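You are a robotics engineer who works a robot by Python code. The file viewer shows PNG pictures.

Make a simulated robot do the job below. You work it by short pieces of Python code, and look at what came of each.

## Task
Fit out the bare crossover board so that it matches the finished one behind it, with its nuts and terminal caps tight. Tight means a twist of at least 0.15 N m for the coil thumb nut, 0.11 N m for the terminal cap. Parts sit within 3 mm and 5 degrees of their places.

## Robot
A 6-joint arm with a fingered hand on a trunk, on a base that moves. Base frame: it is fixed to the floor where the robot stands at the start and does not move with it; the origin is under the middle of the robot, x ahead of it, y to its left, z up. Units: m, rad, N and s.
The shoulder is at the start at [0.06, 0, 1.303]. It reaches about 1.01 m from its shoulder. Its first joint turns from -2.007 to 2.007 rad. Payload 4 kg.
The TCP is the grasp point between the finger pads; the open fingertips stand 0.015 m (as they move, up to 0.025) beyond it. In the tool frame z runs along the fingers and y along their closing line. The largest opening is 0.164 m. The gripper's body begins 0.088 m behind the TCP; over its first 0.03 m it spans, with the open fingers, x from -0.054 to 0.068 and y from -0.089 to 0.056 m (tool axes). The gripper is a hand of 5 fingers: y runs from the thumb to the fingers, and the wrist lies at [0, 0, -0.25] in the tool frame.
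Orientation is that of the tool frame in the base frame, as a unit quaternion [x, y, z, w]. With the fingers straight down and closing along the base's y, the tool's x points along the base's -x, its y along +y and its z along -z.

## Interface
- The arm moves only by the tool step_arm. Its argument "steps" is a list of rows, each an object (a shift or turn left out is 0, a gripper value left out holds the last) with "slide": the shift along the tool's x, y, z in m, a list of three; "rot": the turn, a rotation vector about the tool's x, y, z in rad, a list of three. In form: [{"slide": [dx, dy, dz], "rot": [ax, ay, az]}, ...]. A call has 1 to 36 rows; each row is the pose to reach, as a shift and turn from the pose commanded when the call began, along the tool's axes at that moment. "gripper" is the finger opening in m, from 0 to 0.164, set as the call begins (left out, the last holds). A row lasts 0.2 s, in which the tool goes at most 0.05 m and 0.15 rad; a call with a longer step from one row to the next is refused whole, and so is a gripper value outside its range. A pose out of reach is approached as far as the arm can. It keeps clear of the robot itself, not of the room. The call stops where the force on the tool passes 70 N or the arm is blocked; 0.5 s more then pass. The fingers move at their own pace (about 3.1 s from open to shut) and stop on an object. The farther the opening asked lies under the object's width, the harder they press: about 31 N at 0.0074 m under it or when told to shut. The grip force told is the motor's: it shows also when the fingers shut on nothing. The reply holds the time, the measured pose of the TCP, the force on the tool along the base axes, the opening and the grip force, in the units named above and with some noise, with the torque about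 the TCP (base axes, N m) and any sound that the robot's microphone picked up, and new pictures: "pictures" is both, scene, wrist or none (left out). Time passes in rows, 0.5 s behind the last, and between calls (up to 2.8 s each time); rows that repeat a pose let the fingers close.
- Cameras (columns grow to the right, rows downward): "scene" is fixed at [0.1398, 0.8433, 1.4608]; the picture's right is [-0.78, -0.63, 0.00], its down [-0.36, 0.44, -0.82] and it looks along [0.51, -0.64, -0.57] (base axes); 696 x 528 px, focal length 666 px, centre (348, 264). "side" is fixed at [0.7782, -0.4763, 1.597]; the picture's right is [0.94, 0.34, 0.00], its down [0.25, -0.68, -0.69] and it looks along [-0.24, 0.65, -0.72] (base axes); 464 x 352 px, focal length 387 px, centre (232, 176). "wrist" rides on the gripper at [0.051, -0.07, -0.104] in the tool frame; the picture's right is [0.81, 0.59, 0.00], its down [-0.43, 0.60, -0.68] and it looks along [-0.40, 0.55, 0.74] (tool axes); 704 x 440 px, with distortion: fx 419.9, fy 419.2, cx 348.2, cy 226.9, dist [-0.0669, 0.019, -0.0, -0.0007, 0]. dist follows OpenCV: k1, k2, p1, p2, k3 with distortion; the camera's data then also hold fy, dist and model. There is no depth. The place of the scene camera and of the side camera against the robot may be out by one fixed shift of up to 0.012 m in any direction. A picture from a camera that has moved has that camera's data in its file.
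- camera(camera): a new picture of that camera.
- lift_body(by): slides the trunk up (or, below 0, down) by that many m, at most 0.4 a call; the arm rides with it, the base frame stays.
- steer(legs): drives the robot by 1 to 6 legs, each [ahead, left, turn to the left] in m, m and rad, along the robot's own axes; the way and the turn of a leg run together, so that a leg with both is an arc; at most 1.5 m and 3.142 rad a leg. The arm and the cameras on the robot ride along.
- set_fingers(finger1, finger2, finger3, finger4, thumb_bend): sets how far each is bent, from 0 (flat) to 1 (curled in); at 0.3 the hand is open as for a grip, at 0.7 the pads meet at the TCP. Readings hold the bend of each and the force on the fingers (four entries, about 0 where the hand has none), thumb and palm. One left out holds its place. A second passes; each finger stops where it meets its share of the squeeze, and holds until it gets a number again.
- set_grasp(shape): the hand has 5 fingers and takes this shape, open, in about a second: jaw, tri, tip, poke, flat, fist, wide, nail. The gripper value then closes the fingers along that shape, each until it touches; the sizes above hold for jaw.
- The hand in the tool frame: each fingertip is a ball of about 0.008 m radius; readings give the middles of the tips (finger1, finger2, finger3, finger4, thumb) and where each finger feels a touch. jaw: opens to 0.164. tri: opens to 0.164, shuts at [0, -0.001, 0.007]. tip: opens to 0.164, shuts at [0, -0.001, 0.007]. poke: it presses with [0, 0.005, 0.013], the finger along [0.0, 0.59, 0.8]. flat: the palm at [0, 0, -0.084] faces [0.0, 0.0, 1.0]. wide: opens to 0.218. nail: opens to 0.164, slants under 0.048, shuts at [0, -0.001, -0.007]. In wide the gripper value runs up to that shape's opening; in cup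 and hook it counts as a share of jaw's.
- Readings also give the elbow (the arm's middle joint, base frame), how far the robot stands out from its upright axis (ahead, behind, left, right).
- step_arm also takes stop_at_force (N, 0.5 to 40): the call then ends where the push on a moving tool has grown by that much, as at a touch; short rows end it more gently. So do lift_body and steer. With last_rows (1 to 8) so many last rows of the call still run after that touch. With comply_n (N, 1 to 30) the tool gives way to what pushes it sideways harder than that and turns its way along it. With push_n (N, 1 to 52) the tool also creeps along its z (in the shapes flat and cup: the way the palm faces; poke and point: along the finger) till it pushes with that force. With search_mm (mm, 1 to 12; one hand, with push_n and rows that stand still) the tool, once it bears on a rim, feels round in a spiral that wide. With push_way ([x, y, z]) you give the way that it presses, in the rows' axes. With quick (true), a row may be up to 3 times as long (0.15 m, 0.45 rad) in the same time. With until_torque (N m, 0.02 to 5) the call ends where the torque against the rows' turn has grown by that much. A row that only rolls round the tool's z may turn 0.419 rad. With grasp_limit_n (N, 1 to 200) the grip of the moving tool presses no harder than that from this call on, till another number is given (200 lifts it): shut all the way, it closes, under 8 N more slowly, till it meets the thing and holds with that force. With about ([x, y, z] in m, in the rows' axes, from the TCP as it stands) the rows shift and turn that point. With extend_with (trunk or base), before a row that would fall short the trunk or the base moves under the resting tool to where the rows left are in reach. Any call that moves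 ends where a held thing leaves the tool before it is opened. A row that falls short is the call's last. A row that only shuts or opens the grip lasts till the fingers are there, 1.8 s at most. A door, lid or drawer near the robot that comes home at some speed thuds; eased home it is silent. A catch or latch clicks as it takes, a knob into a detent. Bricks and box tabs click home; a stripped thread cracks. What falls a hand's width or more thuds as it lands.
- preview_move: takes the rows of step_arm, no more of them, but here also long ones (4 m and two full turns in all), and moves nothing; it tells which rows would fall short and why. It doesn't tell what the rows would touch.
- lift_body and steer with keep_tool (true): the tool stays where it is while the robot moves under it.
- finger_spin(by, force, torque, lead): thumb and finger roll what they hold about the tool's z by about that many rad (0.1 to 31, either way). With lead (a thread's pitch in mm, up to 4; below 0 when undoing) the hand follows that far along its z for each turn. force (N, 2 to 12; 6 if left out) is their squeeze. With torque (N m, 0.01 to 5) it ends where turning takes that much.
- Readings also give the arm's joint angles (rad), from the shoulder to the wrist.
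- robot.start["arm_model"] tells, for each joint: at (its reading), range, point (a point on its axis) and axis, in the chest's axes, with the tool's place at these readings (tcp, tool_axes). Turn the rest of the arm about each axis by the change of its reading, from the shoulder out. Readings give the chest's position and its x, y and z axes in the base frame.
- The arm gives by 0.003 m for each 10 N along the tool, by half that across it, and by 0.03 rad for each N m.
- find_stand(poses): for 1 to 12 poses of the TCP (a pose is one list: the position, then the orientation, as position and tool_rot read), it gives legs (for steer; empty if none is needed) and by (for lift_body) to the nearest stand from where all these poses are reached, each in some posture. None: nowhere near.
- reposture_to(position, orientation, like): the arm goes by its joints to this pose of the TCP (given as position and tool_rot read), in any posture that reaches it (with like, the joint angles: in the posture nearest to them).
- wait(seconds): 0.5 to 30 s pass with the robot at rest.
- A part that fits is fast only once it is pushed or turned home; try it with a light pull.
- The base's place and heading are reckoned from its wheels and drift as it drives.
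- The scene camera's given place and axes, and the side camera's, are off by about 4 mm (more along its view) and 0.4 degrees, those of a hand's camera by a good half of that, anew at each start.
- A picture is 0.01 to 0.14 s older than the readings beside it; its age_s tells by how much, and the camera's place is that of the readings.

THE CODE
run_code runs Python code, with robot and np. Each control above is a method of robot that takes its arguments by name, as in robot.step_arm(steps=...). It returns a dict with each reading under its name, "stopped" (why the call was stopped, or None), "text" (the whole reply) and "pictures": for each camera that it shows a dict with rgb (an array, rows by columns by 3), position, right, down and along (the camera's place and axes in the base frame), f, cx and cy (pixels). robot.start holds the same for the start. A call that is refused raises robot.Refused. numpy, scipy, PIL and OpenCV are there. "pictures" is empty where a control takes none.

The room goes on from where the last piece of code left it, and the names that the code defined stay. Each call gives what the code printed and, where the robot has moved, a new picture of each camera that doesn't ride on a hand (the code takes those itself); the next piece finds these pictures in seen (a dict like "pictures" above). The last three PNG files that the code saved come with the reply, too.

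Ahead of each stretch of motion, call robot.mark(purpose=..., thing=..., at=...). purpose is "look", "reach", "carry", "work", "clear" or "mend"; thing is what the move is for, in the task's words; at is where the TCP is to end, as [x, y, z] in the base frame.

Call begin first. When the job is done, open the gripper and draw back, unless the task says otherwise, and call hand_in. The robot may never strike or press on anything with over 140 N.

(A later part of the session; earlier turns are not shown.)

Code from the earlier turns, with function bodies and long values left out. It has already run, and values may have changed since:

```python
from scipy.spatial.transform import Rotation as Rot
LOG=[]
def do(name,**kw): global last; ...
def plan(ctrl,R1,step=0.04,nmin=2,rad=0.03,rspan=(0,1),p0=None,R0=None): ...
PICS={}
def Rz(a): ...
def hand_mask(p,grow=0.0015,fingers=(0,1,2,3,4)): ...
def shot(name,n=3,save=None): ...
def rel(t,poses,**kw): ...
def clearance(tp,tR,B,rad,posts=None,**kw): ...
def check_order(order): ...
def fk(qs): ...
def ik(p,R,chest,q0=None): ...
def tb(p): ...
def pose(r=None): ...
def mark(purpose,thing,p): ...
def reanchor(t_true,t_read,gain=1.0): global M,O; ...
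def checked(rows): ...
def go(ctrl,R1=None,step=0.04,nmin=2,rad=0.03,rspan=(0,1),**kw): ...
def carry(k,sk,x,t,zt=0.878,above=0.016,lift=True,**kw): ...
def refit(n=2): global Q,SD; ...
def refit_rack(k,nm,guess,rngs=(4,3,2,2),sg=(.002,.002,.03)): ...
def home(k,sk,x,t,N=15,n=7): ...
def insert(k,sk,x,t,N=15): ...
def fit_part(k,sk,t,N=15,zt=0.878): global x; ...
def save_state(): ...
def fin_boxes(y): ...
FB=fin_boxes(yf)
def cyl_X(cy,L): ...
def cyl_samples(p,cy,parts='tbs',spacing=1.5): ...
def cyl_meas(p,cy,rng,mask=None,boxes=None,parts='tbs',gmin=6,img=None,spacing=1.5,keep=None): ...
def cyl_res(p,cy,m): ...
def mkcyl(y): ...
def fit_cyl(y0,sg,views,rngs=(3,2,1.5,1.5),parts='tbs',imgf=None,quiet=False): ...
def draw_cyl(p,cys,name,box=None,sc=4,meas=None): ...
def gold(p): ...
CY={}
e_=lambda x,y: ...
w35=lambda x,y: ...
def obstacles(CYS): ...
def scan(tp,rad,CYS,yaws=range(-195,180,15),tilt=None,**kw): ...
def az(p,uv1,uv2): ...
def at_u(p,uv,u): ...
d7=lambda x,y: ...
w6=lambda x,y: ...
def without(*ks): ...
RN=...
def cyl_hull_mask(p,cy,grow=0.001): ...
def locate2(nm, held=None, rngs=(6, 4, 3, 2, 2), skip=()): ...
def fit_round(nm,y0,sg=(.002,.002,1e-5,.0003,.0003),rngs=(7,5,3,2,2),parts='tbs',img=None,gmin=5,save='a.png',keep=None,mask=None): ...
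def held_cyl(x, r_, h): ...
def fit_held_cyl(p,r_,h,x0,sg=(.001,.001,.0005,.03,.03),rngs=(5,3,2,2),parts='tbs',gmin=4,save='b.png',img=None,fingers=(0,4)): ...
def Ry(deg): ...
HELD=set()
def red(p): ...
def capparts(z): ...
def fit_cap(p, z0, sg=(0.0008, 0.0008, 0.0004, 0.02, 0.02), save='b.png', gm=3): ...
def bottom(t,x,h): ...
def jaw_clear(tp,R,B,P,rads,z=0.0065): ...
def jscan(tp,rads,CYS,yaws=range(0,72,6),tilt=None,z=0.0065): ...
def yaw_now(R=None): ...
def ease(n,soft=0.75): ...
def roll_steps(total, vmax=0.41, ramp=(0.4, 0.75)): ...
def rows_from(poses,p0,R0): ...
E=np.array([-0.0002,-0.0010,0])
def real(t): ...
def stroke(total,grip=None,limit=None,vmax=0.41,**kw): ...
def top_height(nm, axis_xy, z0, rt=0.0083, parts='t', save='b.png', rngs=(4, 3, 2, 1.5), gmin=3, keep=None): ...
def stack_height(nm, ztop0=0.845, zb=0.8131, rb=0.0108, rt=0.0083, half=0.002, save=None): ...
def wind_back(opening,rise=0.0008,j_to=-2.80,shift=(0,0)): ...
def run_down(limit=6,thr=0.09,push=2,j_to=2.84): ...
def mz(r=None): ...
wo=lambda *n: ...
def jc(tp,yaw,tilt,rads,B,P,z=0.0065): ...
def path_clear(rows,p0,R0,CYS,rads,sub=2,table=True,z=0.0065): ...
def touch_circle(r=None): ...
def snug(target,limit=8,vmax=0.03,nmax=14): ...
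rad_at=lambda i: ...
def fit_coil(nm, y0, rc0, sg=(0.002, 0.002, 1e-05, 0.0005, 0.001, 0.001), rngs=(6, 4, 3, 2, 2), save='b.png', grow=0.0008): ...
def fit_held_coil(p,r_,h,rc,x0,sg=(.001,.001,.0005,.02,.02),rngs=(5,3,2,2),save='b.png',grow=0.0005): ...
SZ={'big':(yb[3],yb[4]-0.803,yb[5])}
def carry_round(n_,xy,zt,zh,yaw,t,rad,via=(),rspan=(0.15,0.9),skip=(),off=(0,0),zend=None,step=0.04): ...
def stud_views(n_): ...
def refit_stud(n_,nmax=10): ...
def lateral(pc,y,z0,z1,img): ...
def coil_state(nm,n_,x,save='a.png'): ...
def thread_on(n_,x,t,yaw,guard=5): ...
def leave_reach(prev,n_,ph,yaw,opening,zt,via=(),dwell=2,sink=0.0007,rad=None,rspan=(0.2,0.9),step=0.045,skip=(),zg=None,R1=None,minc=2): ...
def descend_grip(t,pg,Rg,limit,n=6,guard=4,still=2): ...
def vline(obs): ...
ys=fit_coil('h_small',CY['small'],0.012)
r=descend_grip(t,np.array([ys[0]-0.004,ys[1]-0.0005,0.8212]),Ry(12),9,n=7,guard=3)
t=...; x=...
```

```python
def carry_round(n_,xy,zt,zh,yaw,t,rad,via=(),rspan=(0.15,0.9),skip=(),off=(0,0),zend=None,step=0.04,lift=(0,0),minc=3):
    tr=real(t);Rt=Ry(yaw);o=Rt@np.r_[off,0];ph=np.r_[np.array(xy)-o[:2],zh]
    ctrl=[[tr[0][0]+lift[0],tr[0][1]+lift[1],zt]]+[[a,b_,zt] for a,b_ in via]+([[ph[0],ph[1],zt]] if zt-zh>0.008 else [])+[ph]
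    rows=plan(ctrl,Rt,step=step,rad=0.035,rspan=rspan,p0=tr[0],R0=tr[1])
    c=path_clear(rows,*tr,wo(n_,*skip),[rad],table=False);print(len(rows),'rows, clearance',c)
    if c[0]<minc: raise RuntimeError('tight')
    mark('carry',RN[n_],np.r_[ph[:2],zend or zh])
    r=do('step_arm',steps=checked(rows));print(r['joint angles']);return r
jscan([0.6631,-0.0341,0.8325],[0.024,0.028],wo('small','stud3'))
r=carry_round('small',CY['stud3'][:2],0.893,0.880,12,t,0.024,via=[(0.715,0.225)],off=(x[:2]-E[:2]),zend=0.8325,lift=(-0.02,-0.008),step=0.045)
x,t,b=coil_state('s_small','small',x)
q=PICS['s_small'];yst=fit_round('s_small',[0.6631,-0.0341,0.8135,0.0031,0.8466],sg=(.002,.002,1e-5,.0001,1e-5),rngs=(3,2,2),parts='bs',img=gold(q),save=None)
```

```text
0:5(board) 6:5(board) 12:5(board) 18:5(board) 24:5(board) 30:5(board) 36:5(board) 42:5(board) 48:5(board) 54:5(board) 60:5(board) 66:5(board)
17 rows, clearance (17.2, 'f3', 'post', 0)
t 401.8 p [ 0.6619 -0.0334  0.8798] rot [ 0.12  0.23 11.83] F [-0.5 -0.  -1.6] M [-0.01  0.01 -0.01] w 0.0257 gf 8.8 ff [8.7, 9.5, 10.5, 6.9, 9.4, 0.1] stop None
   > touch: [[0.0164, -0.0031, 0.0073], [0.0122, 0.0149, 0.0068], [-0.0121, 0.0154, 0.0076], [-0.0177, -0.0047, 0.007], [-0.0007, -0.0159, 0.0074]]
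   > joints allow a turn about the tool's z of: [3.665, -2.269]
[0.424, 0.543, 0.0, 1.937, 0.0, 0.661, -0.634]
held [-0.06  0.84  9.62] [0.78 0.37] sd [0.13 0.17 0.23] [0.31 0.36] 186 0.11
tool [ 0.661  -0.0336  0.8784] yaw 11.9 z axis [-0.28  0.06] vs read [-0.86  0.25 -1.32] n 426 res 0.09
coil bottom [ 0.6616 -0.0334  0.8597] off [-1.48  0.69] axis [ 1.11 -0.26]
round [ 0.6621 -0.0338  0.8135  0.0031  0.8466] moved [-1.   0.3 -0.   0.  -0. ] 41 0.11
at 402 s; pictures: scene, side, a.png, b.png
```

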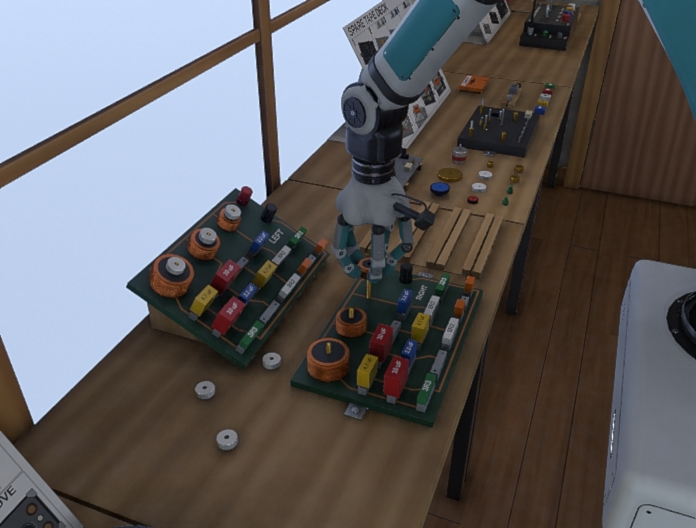

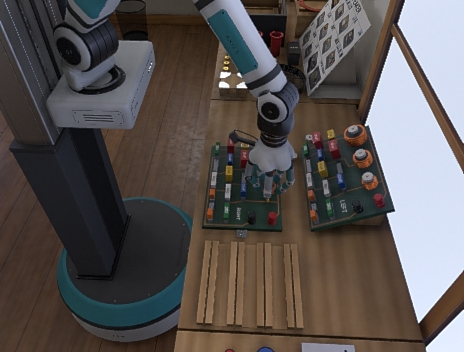

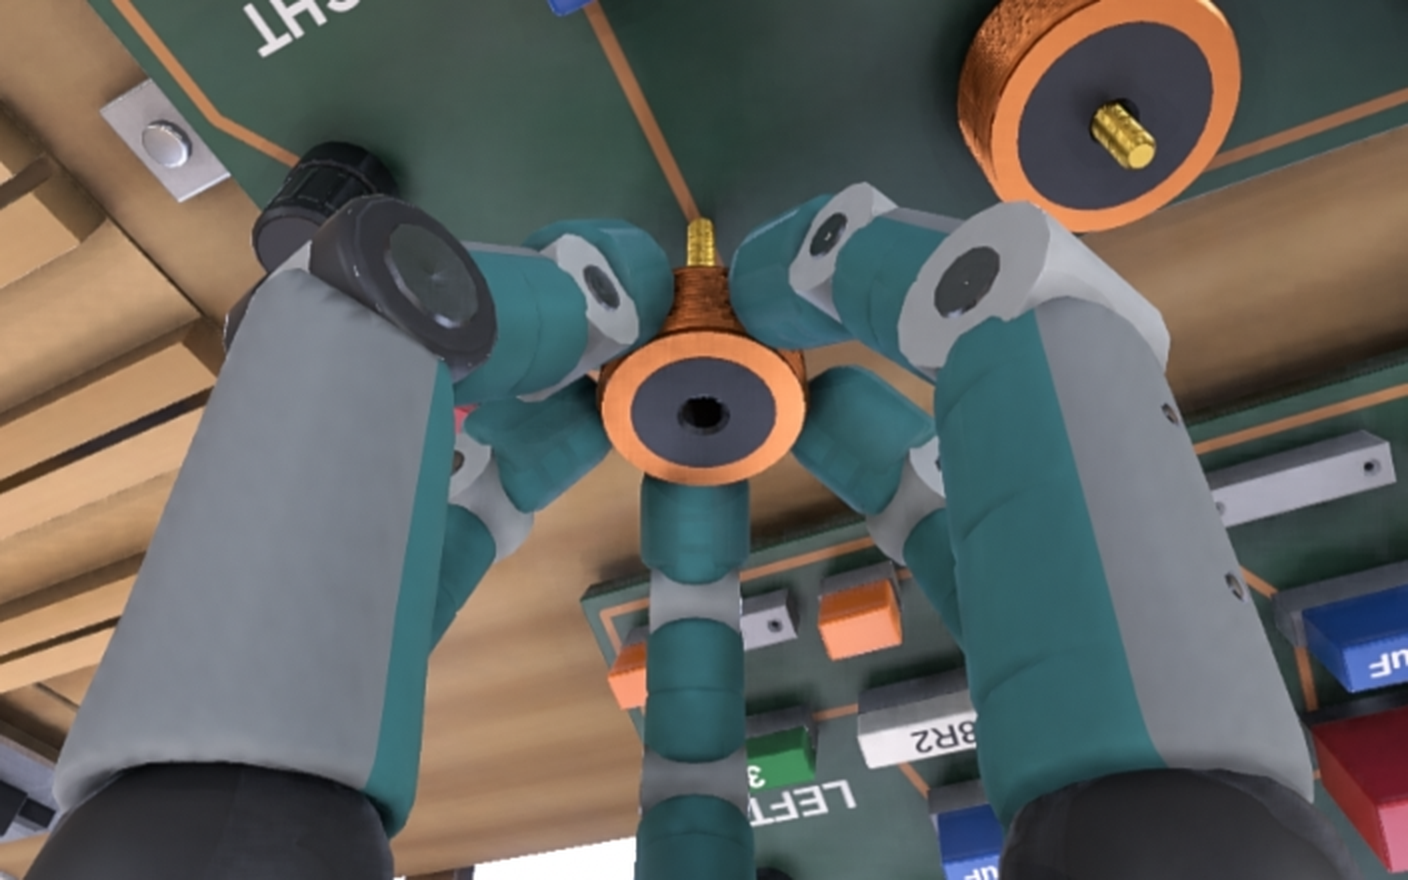

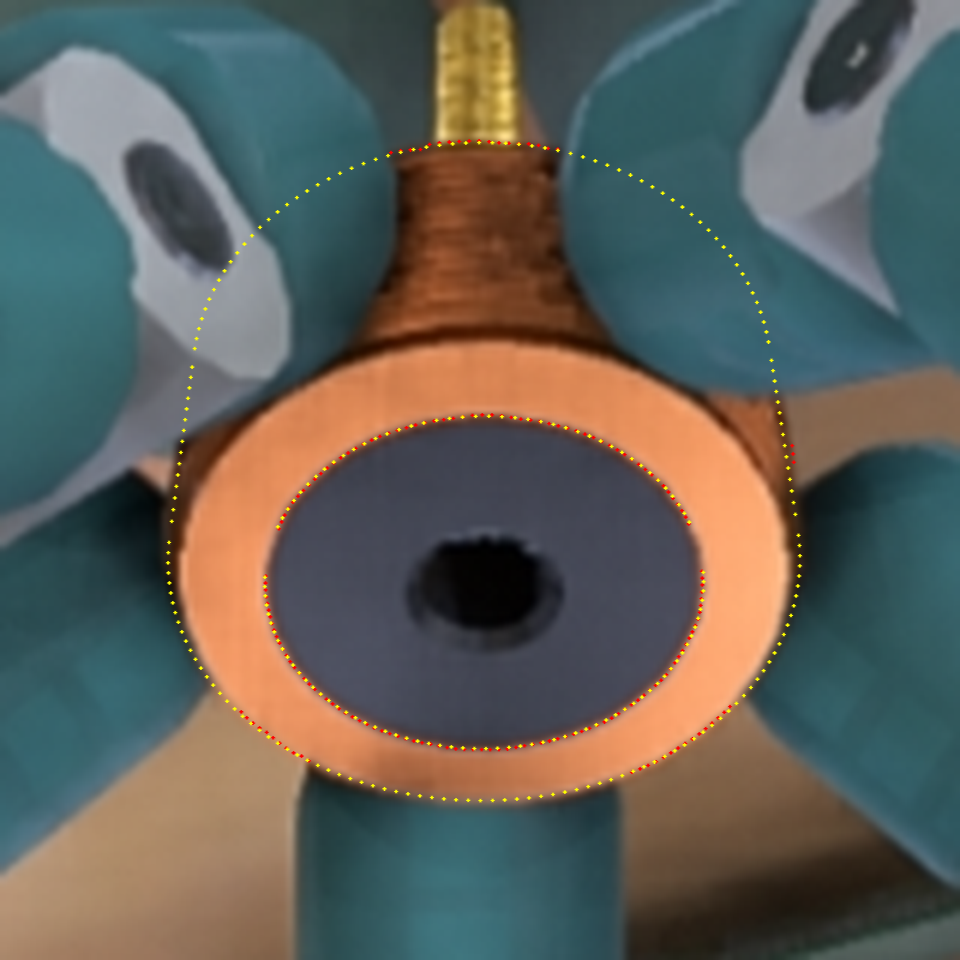

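```python
CY['stud3'][:2]=[0.6625,-0.0339]
r=thread_on('small',x,t,12)
x,t,b=coil_state('i','small',x)
```

```text
t 405.4 p [ 0.6633 -0.0351  0.8326] rot [ 0.2  -0.28 11.99] F [-0.4  1.3 -1. ] M [-0.03 -0.01  0.02] w 0.026 gf 8.7 ff [10.1, 10.4, 11.5, 7.3, 10.0, 0.1] stop stopped in row 15: the force on the tool changed by as much as was asked; the commanded pose now lies on the row's line, as far along as the tool got
   > touch: [[0.0166, -0.0032, 0.0069], [0.0117, 0.0153, 0.0064], [-0.011, 0.0155, 0.0073], [-0.0168, -0.0035, 0.0073], [0.0005, -0.0165, 0.0072]]
   > joints allow a turn about the tool's z of: [3.665, -2.269]
   > stopped in row 15: the force on the tool changed by as much as was asked; the commanded pose now lies on the row's line, as far along as the tool got
held [-0.06  0.75  9.72] [ 0.03 -0.16] sd [0.12 0.16 0.22] [0.32 0.34] 180 0.07
tool [ 0.6623 -0.0351  0.8328] yaw 12.0 z axis [0.2  0.28] vs read [-1.6   0.11 -0.75] n 352 res 0.13
coil bottom [ 0.6632 -0.0349  0.8139] off [ 0.66 -1.01] axis [-0.21 -0.12]
at 405 s; pictures: scene, side, a.png, b.png
```

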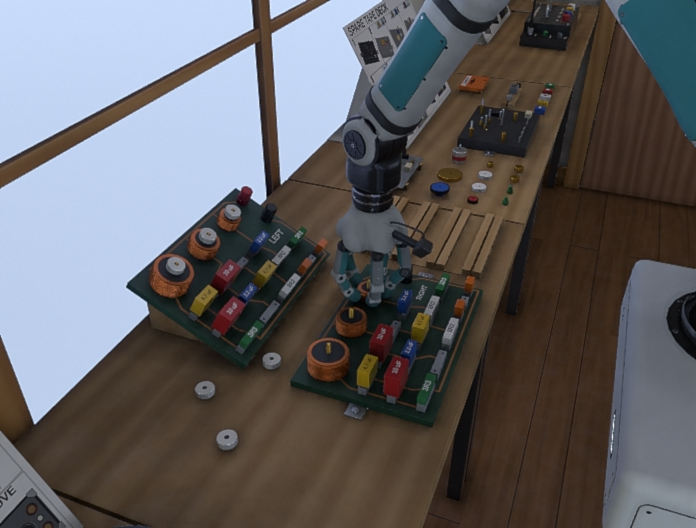

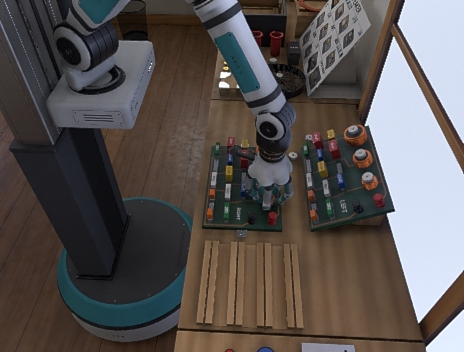

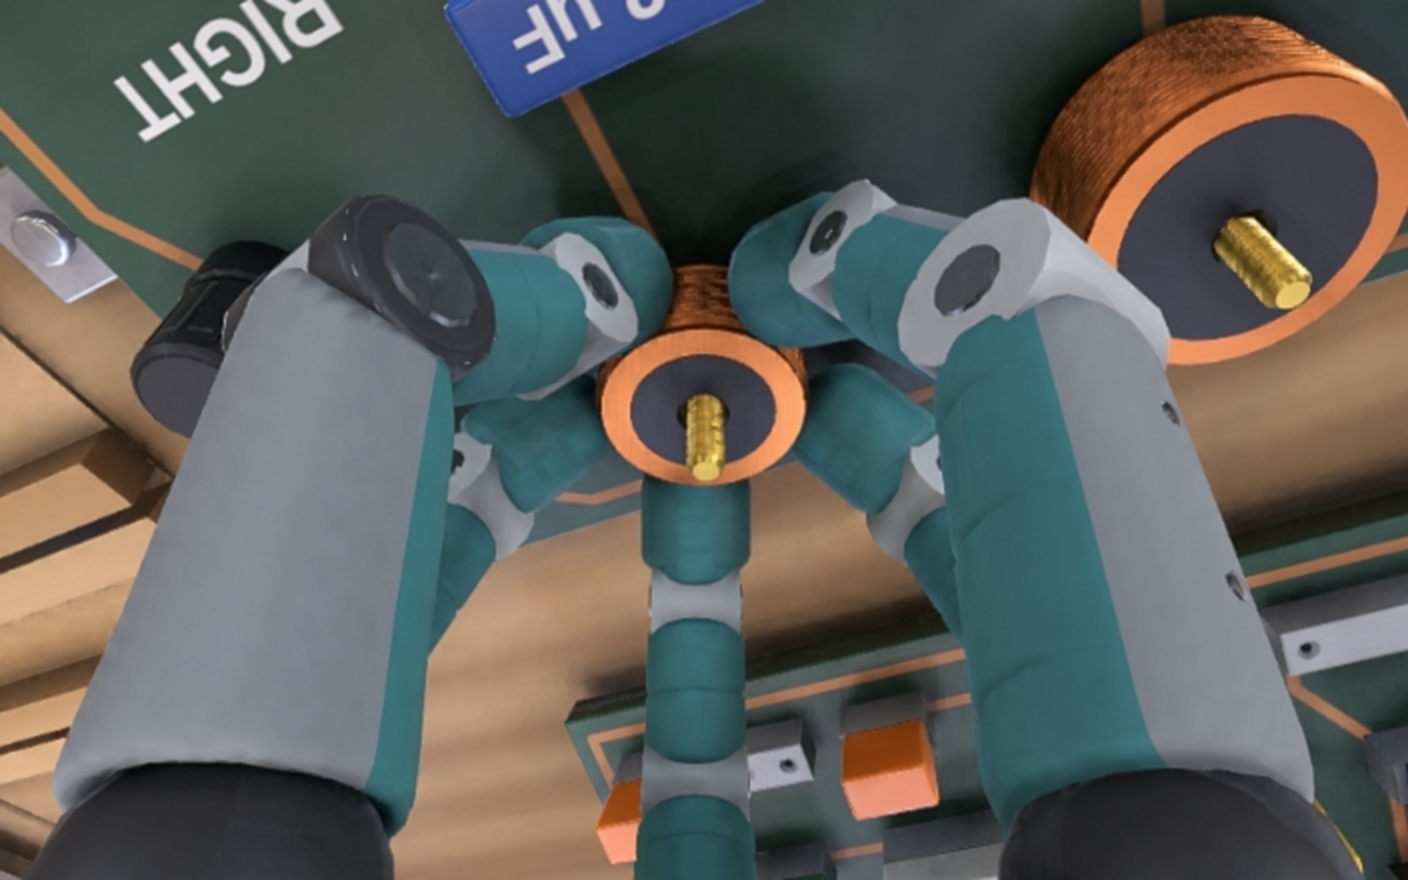

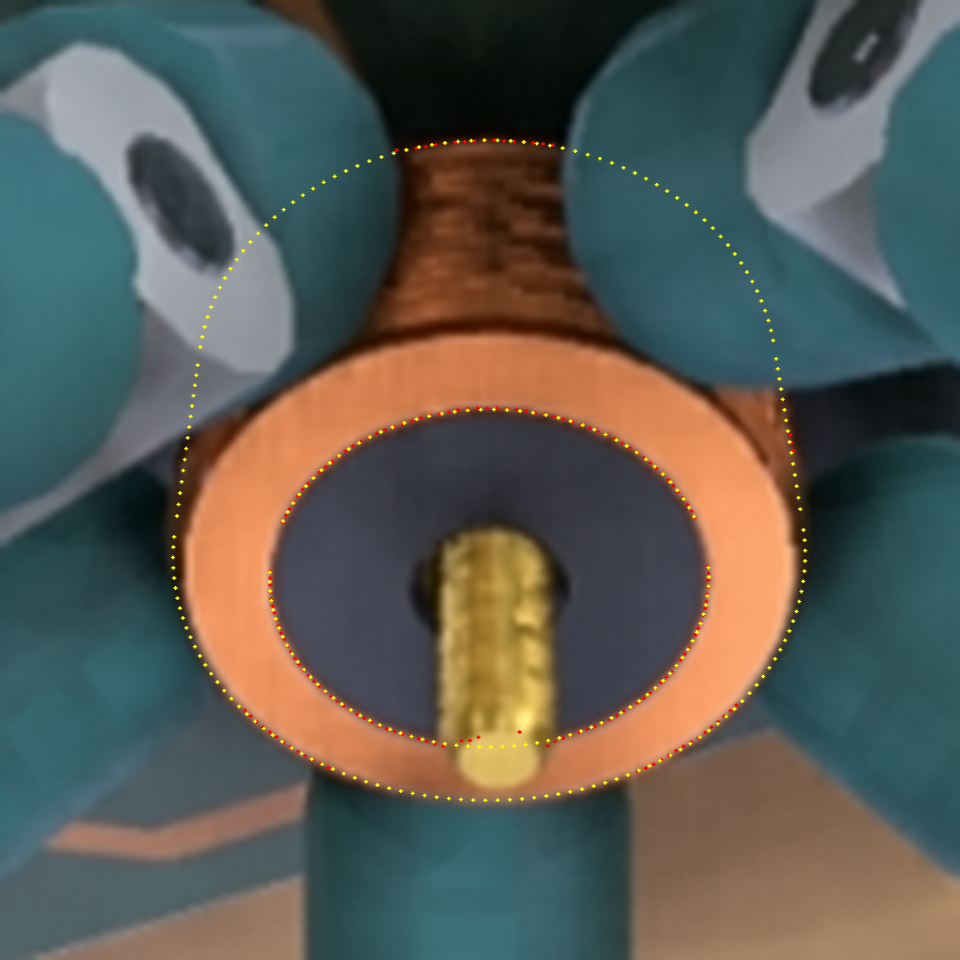

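```python
CY['small']=np.array([0.663,-0.0346,0.8138,SZ['small'][0],0.8138+SZ['small'][1]]);HELD.discard('small')
CY['stud3'][:2]=[0.6628,-0.0343]
FB0=dict(FB)
B,P=obstacles(wo('nutC'));near=lambda c_:np.linalg.norm(c_[:2]-[0.74,0.16])<0.26
B={k:v for k,v in B.items() if near(v[0])};B['table']=(np.array([0.7,0,0.793]),np.eye(3),np.array([0.3,0.6,0.01]));P={k:v for k,v in P.items() if near(np.array(v))}
ANG=np.radians([-18,54,126,198,-90])
def hand_pts(rads,zs=None):
    out=[];rr=[]
    for i,an in enumerate(ANG):
        e=np.array([np.cos(an),np.sin(an),0]);zz=np.array([0,0,1.]);r_=rads[i];z_=0.007 if r_<0.1 else -0.010
        tt=e*r_+zz*z_;k=np.clip((r_-0.021)/0.07,-0.3,1.8);a1=np.radians(37-42*k);a2=np.radians(33-42*k)
        if r_>0.1: a1=a2=np.radians(-39)
        dip=tt+0.022*(e*np.sin(a1)-zz*np.cos(a1));pip=dip+0.032*(e*np.sin(a2)-zz*np.cos(a2));base=e*0.045-zz*0.1
        for A,B_,r0,r1 in((tt,dip,0.0085,0.0092),(dip,pip,0.0092,0.011),(pip,base,0.011,0.0115)):
            for s_ in np.linspace(0,1,5): out.append(A+(B_-A)*s_);rr.append(r0+(r1-r0)*s_)
    out+=[np.array([0,0,-0.11]),np.array([0.051,-0.07,-0.11]),np.array([0,0,-0.17])];rr+=[0.03,0.02,0.05]
    return np.array(out),np.array(rr)
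def hclear(tp,R,HP,B=B,P=P,detail=False):
    X=tp+HP[0]@R.T;res=[]
    for k,(c_,Rk,hs) in B.items():
        d=np.linalg.norm(np.clip(np.abs((X-c_)@Rk)-hs,0,None),axis=1)-HP[1];i=d.argmin();res.append((d[i],k,i//15))
    for k,(u,v,r_,zt) in P.items():
        d=np.hypot(np.clip(np.hypot(X[:,0]-u,X[:,1]-v)-r_,0,None),np.clip(X[:,2]-zt,0,None))-HP[1];i=d.argmin();res.append((d[i],k,i//15))
    res.sort();return [(round(float(d)*1000,1),k,'f%d'%(i+1)) for d,k,i in res[:4]] if detail else res[0][0]
HPc=hand_pts([0.008]*5);NC=CY['nutC'];NT=0.8118
def press_pose(y):
    R=Rot.from_rotvec([np.radians(y[1]),np.radians(y[2]),0]).as_matrix()@Ry(y[0]);tips=HPc[0][[0,15,30,45,60]]@R.T;i=tips[:,2].argmin()
    return np.array([NC[0]+y[3],NC[1]+y[4],NT+0.008])-tips[i],R,i
B2={k:v for k,v in B.items() if k!='table'}
def score(y):
    if np.hypot(y[3],y[4])>0.008 or np.hypot(y[1],y[2])>40: return -1
    tp,R,i=press_pose(y);return hclear(tp,R,HPc,B2,P)
rng=np.random.default_rng(0);best=[]
for it in range(4000):
    y=np.array([rng.uniform(-36,36),rng.uniform(-40,40),rng.uniform(-40,20),rng.uniform(-.008,.008),rng.uniform(-.008,.008)]);best.append((score(y),y))
best.sort(key=lambda a:-a[0])
for s_,y in best[:8]:
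    for it in range(300):
        y2=y+rng.normal(size=5)*[2,1.5,1.5,.0007,.0007];s2=score(y2)
        if s2>s_: s_,y=s2,y2
    tp,R,i=press_pose(y);print(np.round(y[:3],1),np.round(y[3:]*1000,1),'finger',i+1,hclear(tp,R,HPc,B2,P,True))
```

```text
[-20.9 -11.  -29. ] [-6.4  2.7] finger 5 [(3.7, 'big', 'f5'), (3.7, 'fpC1', 'f2'), (6.9, 'board', 'f5'), (10.6, 'fboard', 'f2')]
[-21.    7.9 -27.5] [-4.1  4. ] finger 4 [(3.6, 'fpC1', 'f2'), (3.8, 'big', 'f5'), (10.1, 'board', 'f5'), (10.2, 'fboard', 'f2')]
[ -1.6 -36.2 -16.3] [-1.7  7.7] finger 1 [(4.5, 'fpC1', 'f2'), (5.4, 'big', 'f5'), (6.4, 'fC1', 'f2'), (8.2, 'fboard', 'f2')]
[-26.8 -13.1 -31.9] [-3. -4.] finger 5 [(2.2, 'fpC1', 'f2'), (2.3, 'big', 'f4'), (5.9, 'board', 'f5'), (8.8, 'fboard', 'f2')]
[-19.6 -17.6 -29.3] [-7.2  3. ] finger 5 [(4.2, 'fpC1', 'f2'), (4.2, 'big', 'f4'), (5.1, 'board', 'f5'), (11.2, 'fboard', 'f2')]
[-23.1   7.9 -28.5] [-3.8  2.2] finger 4 [(3.5, 'fpC1', 'f2'), (3.5, 'big', 'f4'), (9.9, 'fboard', 'f2'), (10.3, 'board', 'f5')]
[-34.1  25.8 -23.5] [-7.5 -2.3] finger 4 [(2.7, 'fpC1', 'f2'), (2.9, 'big', 'f5'), (6.1, 'board', 'f4'), (11.4, 'fC1', 'f2')]
[-26.1  16.  -22.6] [-7.  3.] finger 4 [(3.2, 'big', 'f5'), (3.2, 'fpC1', 'f2'), (11.4, 'board', 'f4'), (11.7, 'fC1', 'f2')]
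at 405 s; pictures: none, as the robot has not moved
```

```python
B,P=obstacles(wo('nutC'));near=lambda c_:np.linalg.norm(c_[:2]-[0.74,0.2])<0.33
B={k:v for k,v in B.items() if near(v[0]) or k in('poster','fboard')};P={k:v for k,v in P.items() if near(np.array(v))}
def point_pose(xy,opening,yaw,tilt,dz=0.0):
    HP=hand_pts([(opening+0.016)/2]*5);az=np.radians(yaw-108);ax=np.array([-np.sin(az),np.cos(az),0])
    R=Rot.from_rotvec(ax*np.radians(tilt)).as_matrix()@Ry(yaw);tip=R@HP[0][45]
    return np.array([xy[0],xy[1],NT+0.008+dz])-tip,R,HP
for op in (0.12,0.14,0.16):
    for yaw in (6,18,30):
        for tilt in (12,18):
            tp,R,HP=point_pose(NC[:2],op,yaw,tilt);tz=np.sort((tp+HP[0][[0,15,30,45,60]]@R.T)[:,2])
            print(op,yaw,tilt,np.round(tp,3),'next tip higher by',round((tz[1]-tz[0])*1000),hclear(tp,R,HP,B,P,True)[:3])
HPg=hand_pts([0.0245]*5)
for u_,v_ in ((0.735,0.205),(0.735,0.215),(0.735,0.225),(0.73,0.215),(0.74,0.22)):
    print(u_,v_,[(yw,round(hclear(np.array([u_,v_,0.819]),Ry(yw),HPg,B,P)*1000)) for yw in range(-12,60,6)])
```

```text
0.12 6 12 [0.755 0.212 0.841] next tip higher by 10 [(-8.8, 'fboard', 'f3'), (-7.3, 'fpB1', 'f3'), (-4.0, 'fB1', 'f3')]
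0.12 6 18 [0.754 0.209 0.847] next tip higher by 15 [(-10.1, 'fpB1', 'f3'), (-8.7, 'fboard', 'f3'), (-5.0, 'fB1', 'f3')]
0.12 18 12 [0.741 0.213 0.841] next tip higher by 10 [(2.4, 'fboard', 'f3'), (3.4, 'fpB1', 'f3'), (11.4, 'fB1', 'f3')]
0.12 18 18 [0.741 0.21  0.847] next tip higher by 15 [(-2.6, 'fpB1', 'f3'), (1.5, 'fboard', 'f3'), (8.4, 'fB1', 'f3')]
0.12 30 12 [0.728 0.212 0.841] next tip higher by 10 [(3.0, 'big', 'f5'), (7.7, 'board', 'f5'), (12.2, 'nutB', 'f3')]
0.12 30 18 [0.728 0.209 0.847] next tip higher by 15 [(2.4, 'big', 'f5'), (10.5, 'fpB1', 'f3'), (12.5, 'board', 'f5')]
0.14 6 12 [0.757 0.221 0.843] next tip higher by 11 [(-8.1, 'fboard', 'f3'), (1.4, 'fpB1', 'f3'), (1.6, 'fpA1', 'f3')]
0.14 6 18 [0.756 0.218 0.851] next tip higher by 17 [(-8.8, 'fboard', 'f3'), (-2.5, 'fpA1', 'f3'), (-1.6, 'fpB1', 'f3')]
0.14 18 12 [0.741 0.223 0.843] next tip higher by 11 [(8.7, 'fboard', 'f3'), (12.7, 'fpB1', 'f3'), (15.8, 'fpC1', 'f4')]
0.14 18 18 [0.741 0.22  0.851] next tip higher by 17 [(7.0, 'fpB1', 'f3'), (7.1, 'fboard', 'f3'), (11.8, 'fpA1', 'f3')]
0.14 30 12 [0.726 0.221 0.843] next tip higher by 11 [(8.1, 'big', 'f5'), (9.9, 'board', 'f5'), (9.9, 'nutB', 'f3')]
0.14 30 18 [0.726 0.218 0.851] next tip higher by 17 [(7.0, 'big', 'f5'), (13.6, 'fpC1', 'f4'), (14.4, 'fboard', 'f4')]
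0.16 6 12 [0.759 0.231 0.845] next tip higher by 13 [(-3.7, 'fboard', 'f3'), (5.8, 'fpA1', 'f3'), (10.2, 'fA1', 'f3')]
0.16 6 18 [0.758 0.228 0.854] next tip higher by 19 [(-5.6, 'fboard', 'f3'), (-1.2, 'fpA1', 'f3'), (7.3, 'fA1', 'f3')]
0.16 18 12 [0.741 0.233 0.845] next tip higher by 13 [(14.4, 'fboard', 'f4'), (15.8, 'fpC1', 'f4'), (21.2, 'fC1', 'f4')]
0.16 18 18 [0.741 0.229 0.854] next tip higher by 19 [(13.2, 'fboard', 'f3'), (15.8, 'fpC1', 'f4'), (16.5, 'fpB1', 'f3')]
0.16 30 12 [0.724 0.231 0.845] next tip higher by 13 [(11.0, 'nutB', 'f3'), (13.0, 'board', 'f5'), (14.4, 'fboard', 'f4')]
0.16 30 18 [0.724 0.228 0.854] next tip higher by 19 [(13.5, 'big', 'f5'), (14.4, 'fpC1', 'f4'), (14.4, 'fboard', 'f4')]
0.735 0.205 [(-12, -5), (-6, -3), (0, 0), (6, 2), (12, 5), (18, 7), (24, 9), (30, 8), (36, 7), (42, 3), (48, -1), (54, -5)]
0.735 0.215 [(-12, 3), (-6, 5), (0, 9), (6, 11), (12, 13), (18, 16), (24, 17), (30, 12), (36, 7), (42, 3), (48, 1), (54, 1)]
0.735 0.225 [(-12, 11), (-6, 14), (0, 17), (6, 19), (12, 20), (18, 17), (24, 15), (30, 14), (36, 11), (42, 9), (48, 8), (54, 9)]
0.73 0.215 [(-12, 4), (-6, 6), (0, 9), (6, 12), (12, 14), (18, 17), (24, 16), (30, 14), (36, 12), (42, 8), (48, 5), (54, 3)]
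0.74 0.22 [(-12, 6), (-6, 9), (0, 12), (6, 14), (12, 17), (18, 16), (24, 12), (30, 8), (36, 4), (42, 3), (48, 3), (54, 4)]
at 405 s; pictures: none, as the robot has not moved
```

```python
def hpath(rows,p0,R0,CYS,rad_at,sub=2,table=True):
    B,P=obstacles(CYS);out=[]
    if table: B['table']=(np.array([0.7,0,0.793]),np.eye(3),np.array([0.3,0.6,0.01]))
    prev=(np.zeros(3),np.zeros(3))
    for i,w in enumerate(rows):
        cur=(np.array(w.get('slide',[0,0,0])),np.array(w.get('rot',[0,0,0])));cs=[]
        for s_ in np.arange(1,sub+1)/sub:
            sl=prev[0]+(cur[0]-prev[0])*s_;ro=prev[1]+(cur[1]-prev[1])*s_
            for rr in rad_at(i+s_): cs.append(hclear(p0+R0@sl,R0@Rot.from_rotvec(ro).as_matrix(),hand_pts([rr]*5),B,P,True)[0])
        out.append(min(cs));prev=cur
    return out
def grow(r0,r1): return lambda i:[float(np.clip(r0+np.sign(r1-r0)*0.0053*(i+d),min(r0,r1),max(r0,r1))) for d in(0,1.0)]
OP,YW,TL=0.15,21,15
tp,Rp,HP=point_pose(NC[:2],OP,YW,TL,dz=0.016);p0,R0=real(t)
rows=[{'slide':[0,0,0],'rot':[0,0,0]}]+plan([[p0[0],p0[1],0.905],[0.675,0.17,0.905],[tp[0],tp[1],0.905],tp],Rp,step=0.04,rad=0.04,rspan=(0.3,0.8),p0=p0,R0=R0)
print(tp,len(rows));print(hpath(rows,p0,R0,wo('small','stud3'),grow(0.024,0.083)))
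```

```text
[0.7373 0.2262 0.864 ] 14
[(3.7, 'board', 'f4'), (7.0, 'capR', 'f4'), (9.4, 'bl1', 'f5'), (18.7, 'bl1', 'f5'), (35.4, 'bl1', 'f5'), (39.4, 'rd1', 'f1'), (32.2, 'rd1', 'f5'), (28.2, 'rd1', 'f5'), (27.5, 'rd1', 'f5'), (12.3, 'fpB1', 'f3'), (6.7, 'fpB1', 'f3'), (18.5, 'fpB1', 'f3'), (16.8, 'fpC1', 'f4'), (15.5, 'nutC', 'f4')]
at 405 s; pictures: none, as the robot has not moved
```

```python
rows=[{'slide':[0,0,0],'rot':[0,0,0]}]+plan([[p0[0],p0[1],0.905],[0.672,0.215,0.905],[tp[0],tp[1]+0.004,0.895],tp],Rp,step=0.04,rad=0.04,rspan=(0.3,0.8),p0=p0,R0=R0)
c=hpath(rows,p0,R0,wo('small','stud3'),grow(0.024,0.083));print(c);assert min(c[2:])[0]>8
mark('reach',RN['nutC'],tp-[0,0,0.016])
r=do('step_arm',steps=checked(rows),gripper=OP);print(r['fingertips'])
p=shot('h_nutC',save='a.png');t=locate2('h_nutC');tr=real(t)
print('tip',tr[0]+tr[1]@np.array(r['fingertips'][3]))
```

```text
[(3.7, 'board', 'f4'), (6.9, 'capR', 'f4'), (9.0, 'bl1', 'f5'), (16.7, 'bl1', 'f5'), (33.3, 'bl1', 'f5'), (37.9, 'rd1', 'f1'), (36.6, 'rd1', 'f5'), (28.8, 'rd1', 'f5'), (27.9, 'rd1', 'f5'), (32.4, 'fpB1', 'f3'), (21.2, 'stud1', 'f4'), (24.8, 'big', 'f4'), (28.4, 'fpB1', 'f3'), (16.7, 'fpC1', 'f4'), (15.5, 'nutC', 'f4')]
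t 412.0 p [0.7371 0.2258 0.863 ] rot [14.63 -2.17 20.86] F [-0.6  0.5 -0.1] M [-0.04 -0.01 -0.02] w 0.1509 gf 0.1 ff [0.0, 0.0, 0.0, 0.1, 0.0, 0.0] stop None
   > joints allow a turn about the tool's z of: [3.665, -2.269]
[[0.0789, -0.0246, 0.0073], [0.0489, 0.0668, 0.0068], [-0.0491, 0.0673, 0.0067], [-0.0787, -0.0268, 0.0072], [0.0002, -0.0827, 0.0068]]
tool [0.7368 0.2264 0.863 ] yaw 20.4 z axis [-0.61 14.54] vs read [-0.78 -0.15 -1.23] n 329 res 0.10
tip [0.7388 0.1473 0.8348]
at 412 s; pictures: scene, side, a.png
```

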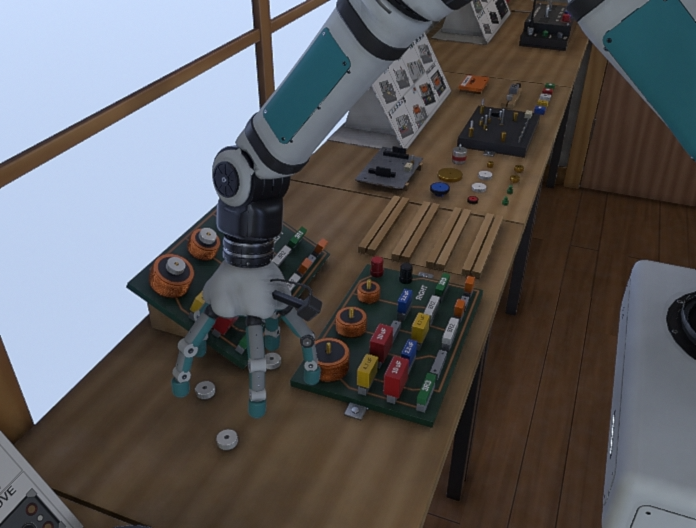

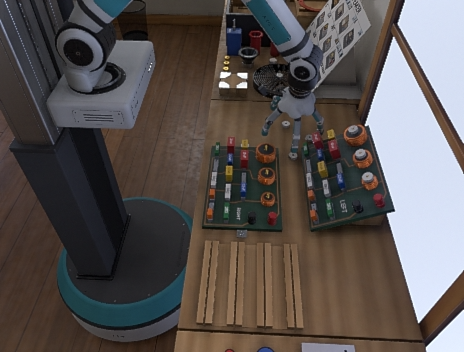

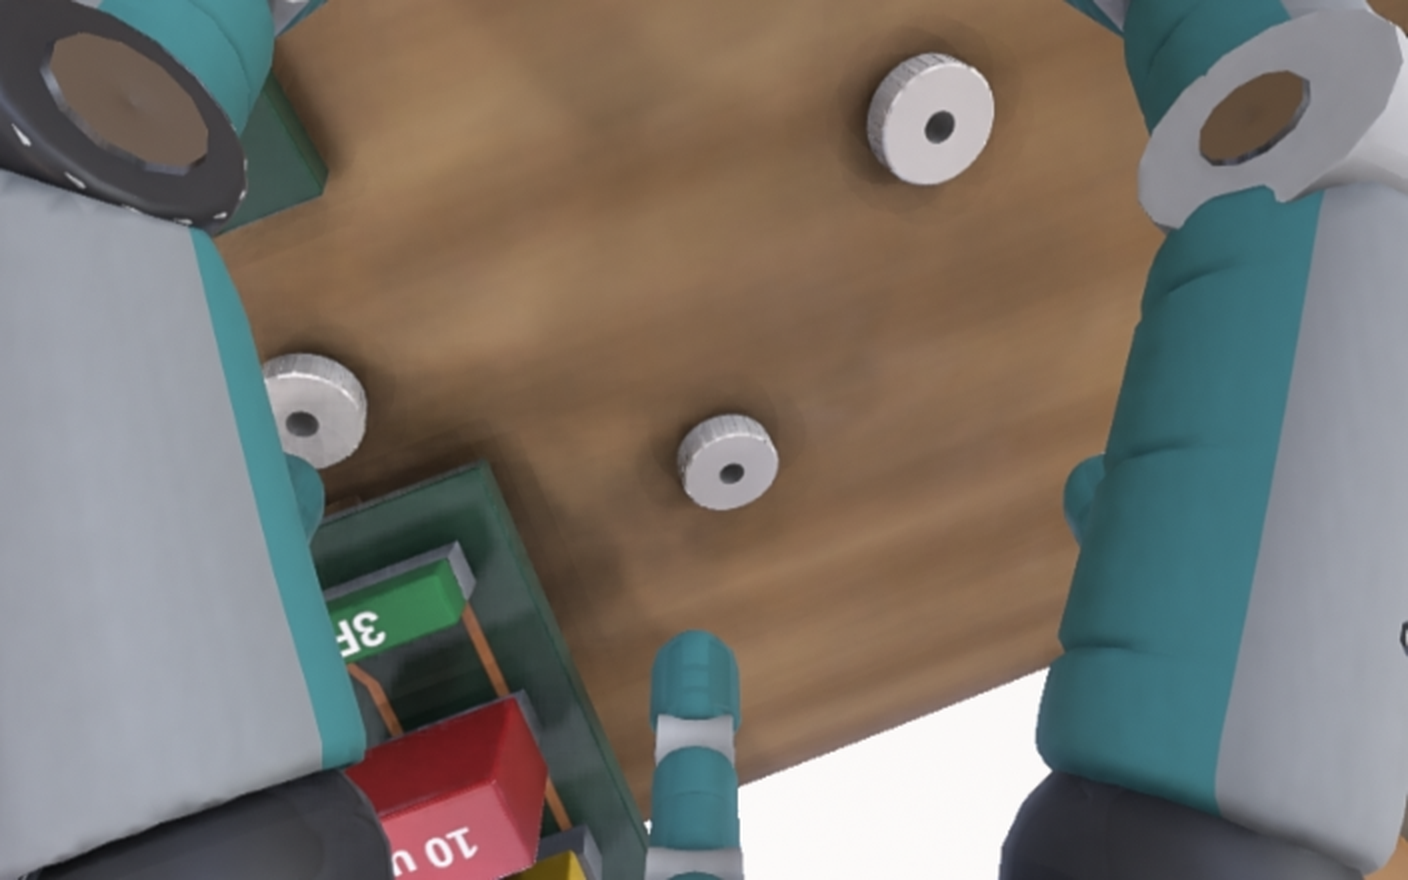

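```python
for n_ in('nutA','nutB','nutC'):
    y0=CY[n_].copy();y0[3]=0.0124;y0[4]=0.8117
    yy=fit_round('h_nutC',y0,sg=(.003,.003,1e-5,.0003,.0005),rngs=(5,3,2,2),parts='tbs',save=None,mask=hand_mask(p['pc'],grow=0.001))
    if n_!='nutC': CY[n_]=yy
    else: ync=yy
tip=tr[0]+tr[1]@np.array([-0.0789,-0.0260,0.007]);goal=(ync[:2]+CY['nutC'][:2])/2;print(tip,goal)
d=np.r_[goal-tip[:2],0]
r=rel(tr,[(tr[0]+d*min(1,(i+1)/2)-[0,0,dz],tr[1]) for i,dz in enumerate((0.002,0.007,0.011,0.013,0.015,0.017,0.019,0.021))],stop_at_force=2.5);print(r['fingertips'][3])
p=shot('i',save='a.png');t=locate2('i');tr=real(t);print('tip',tr[0]+tr[1]@np.array(r['fingertips'][3]))
```

```text
round [0.7284 0.2952 0.803  0.0125 0.8111] moved [-1.   0.4  0.   0.1 -0.6] 205 0.08
round [0.7986 0.2317 0.803  0.0125 0.811 ] moved [-0.4  0.2  0.   0.1 -0.7] 186 0.14
round [0.7415 0.1478 0.803  0.0125 0.811 ] moved [ 0.1 -0.1  0.   0.1 -0.7] 115 0.07
[0.7397 0.1474 0.835 ] [0.7414 0.1478]
t 413.9 p [0.7406 0.2283 0.8479] rot [14.56 -2.08 20.86] F [-0.4  1.   1.5] M [-0.01  0.    0.  ] w 0.1509 gf 0.0 ff [0.0, 0.0, 0.0, 0.2, 0.0, 0.0] stop stopped in row 7: the force on the tool changed by as much as was asked; the commanded pose now lies on the row's line, as far along as the tool got
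   > joints allow a turn about the tool's z of: [3.665, -2.269]
   > stopped in row 7: the force on the tool changed by as much as was asked; the commanded pose now lies on the row's line, as far along as the tool got
[-0.0787, -0.0268, 0.0072]
tool [0.7411 0.2271 0.8481] yaw 20.4 z axis [-0.55 14.41] vs read [ 0.18 -0.29  0.27] n 107 res 0.11
tip [0.7431 0.148  0.8201]
at 414 s; pictures: scene, side, a.png
```

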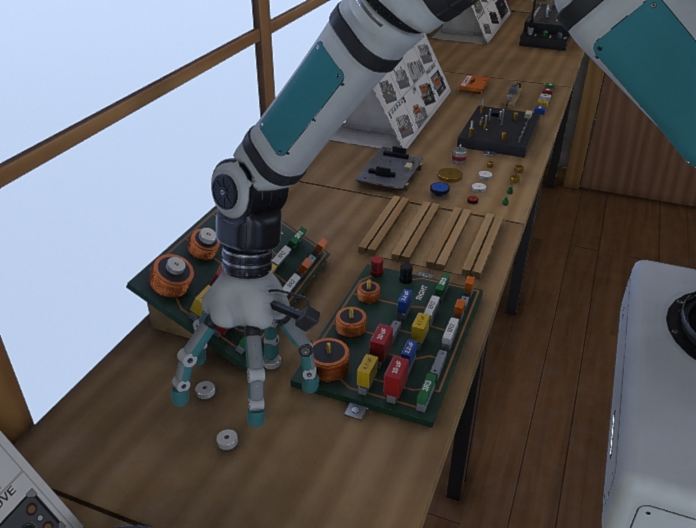

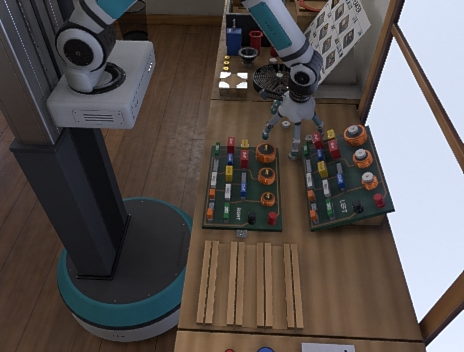

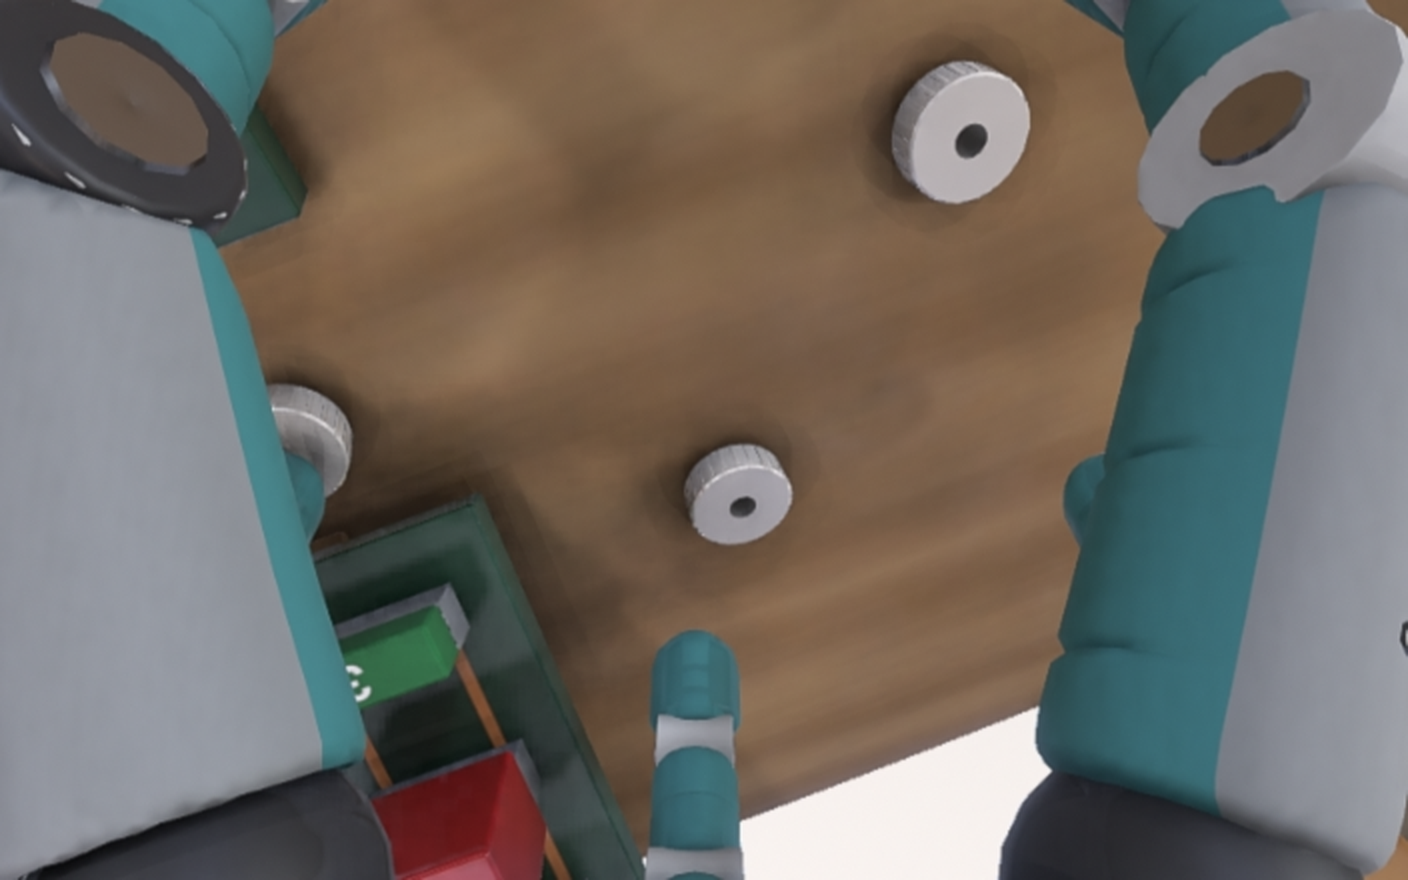

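```python
d=np.array([0.734-0.7414,0.217-0.1478,0]);R0=t[1]
mark('work',RN['nutC'],tr[0]+d)
r=do('step_arm',steps=[{'slide':[float(a) for a in R0.T@(d*f_)]} for f_ in ease(9)],push_n=3,push_way=[float(a) for a in R0.T@np.array([0,0,-1.])]);print(r['fingertips'][3])
p=shot('j',save='a.png');HELD.add('nutC');t=locate2('j');HELD.discard('nutC');tr=real(t);print('tip',tr[0]+tr[1]@np.array(r['fingertips'][3]))
```

```text
t 416.1 p [0.7326 0.2953 0.8466] rot [13.95 -2.23 20.81] F [ 0.2 -0.6  3.2] M [-0.29 -0.03  0.  ] w 0.1504 gf 0.0 ff [0.0, 0.0, 0.0, 3.6, 0.1, 0.0] stop None
   > touch: [-, -, -, [-0.0846, -0.0237, 0.014], -]
   > joints allow a turn about the tool's z of: [3.491, -2.443]
[-0.0781, -0.0251, 0.0065]
tool [0.7332 0.296  0.8464] yaw 20.4 z axis [-0.44 13.91] vs read [0. 0. 0.] no landmarks
tip [0.7366 0.2176 0.82  ]
at 416 s; pictures: scene, side, a.png
```

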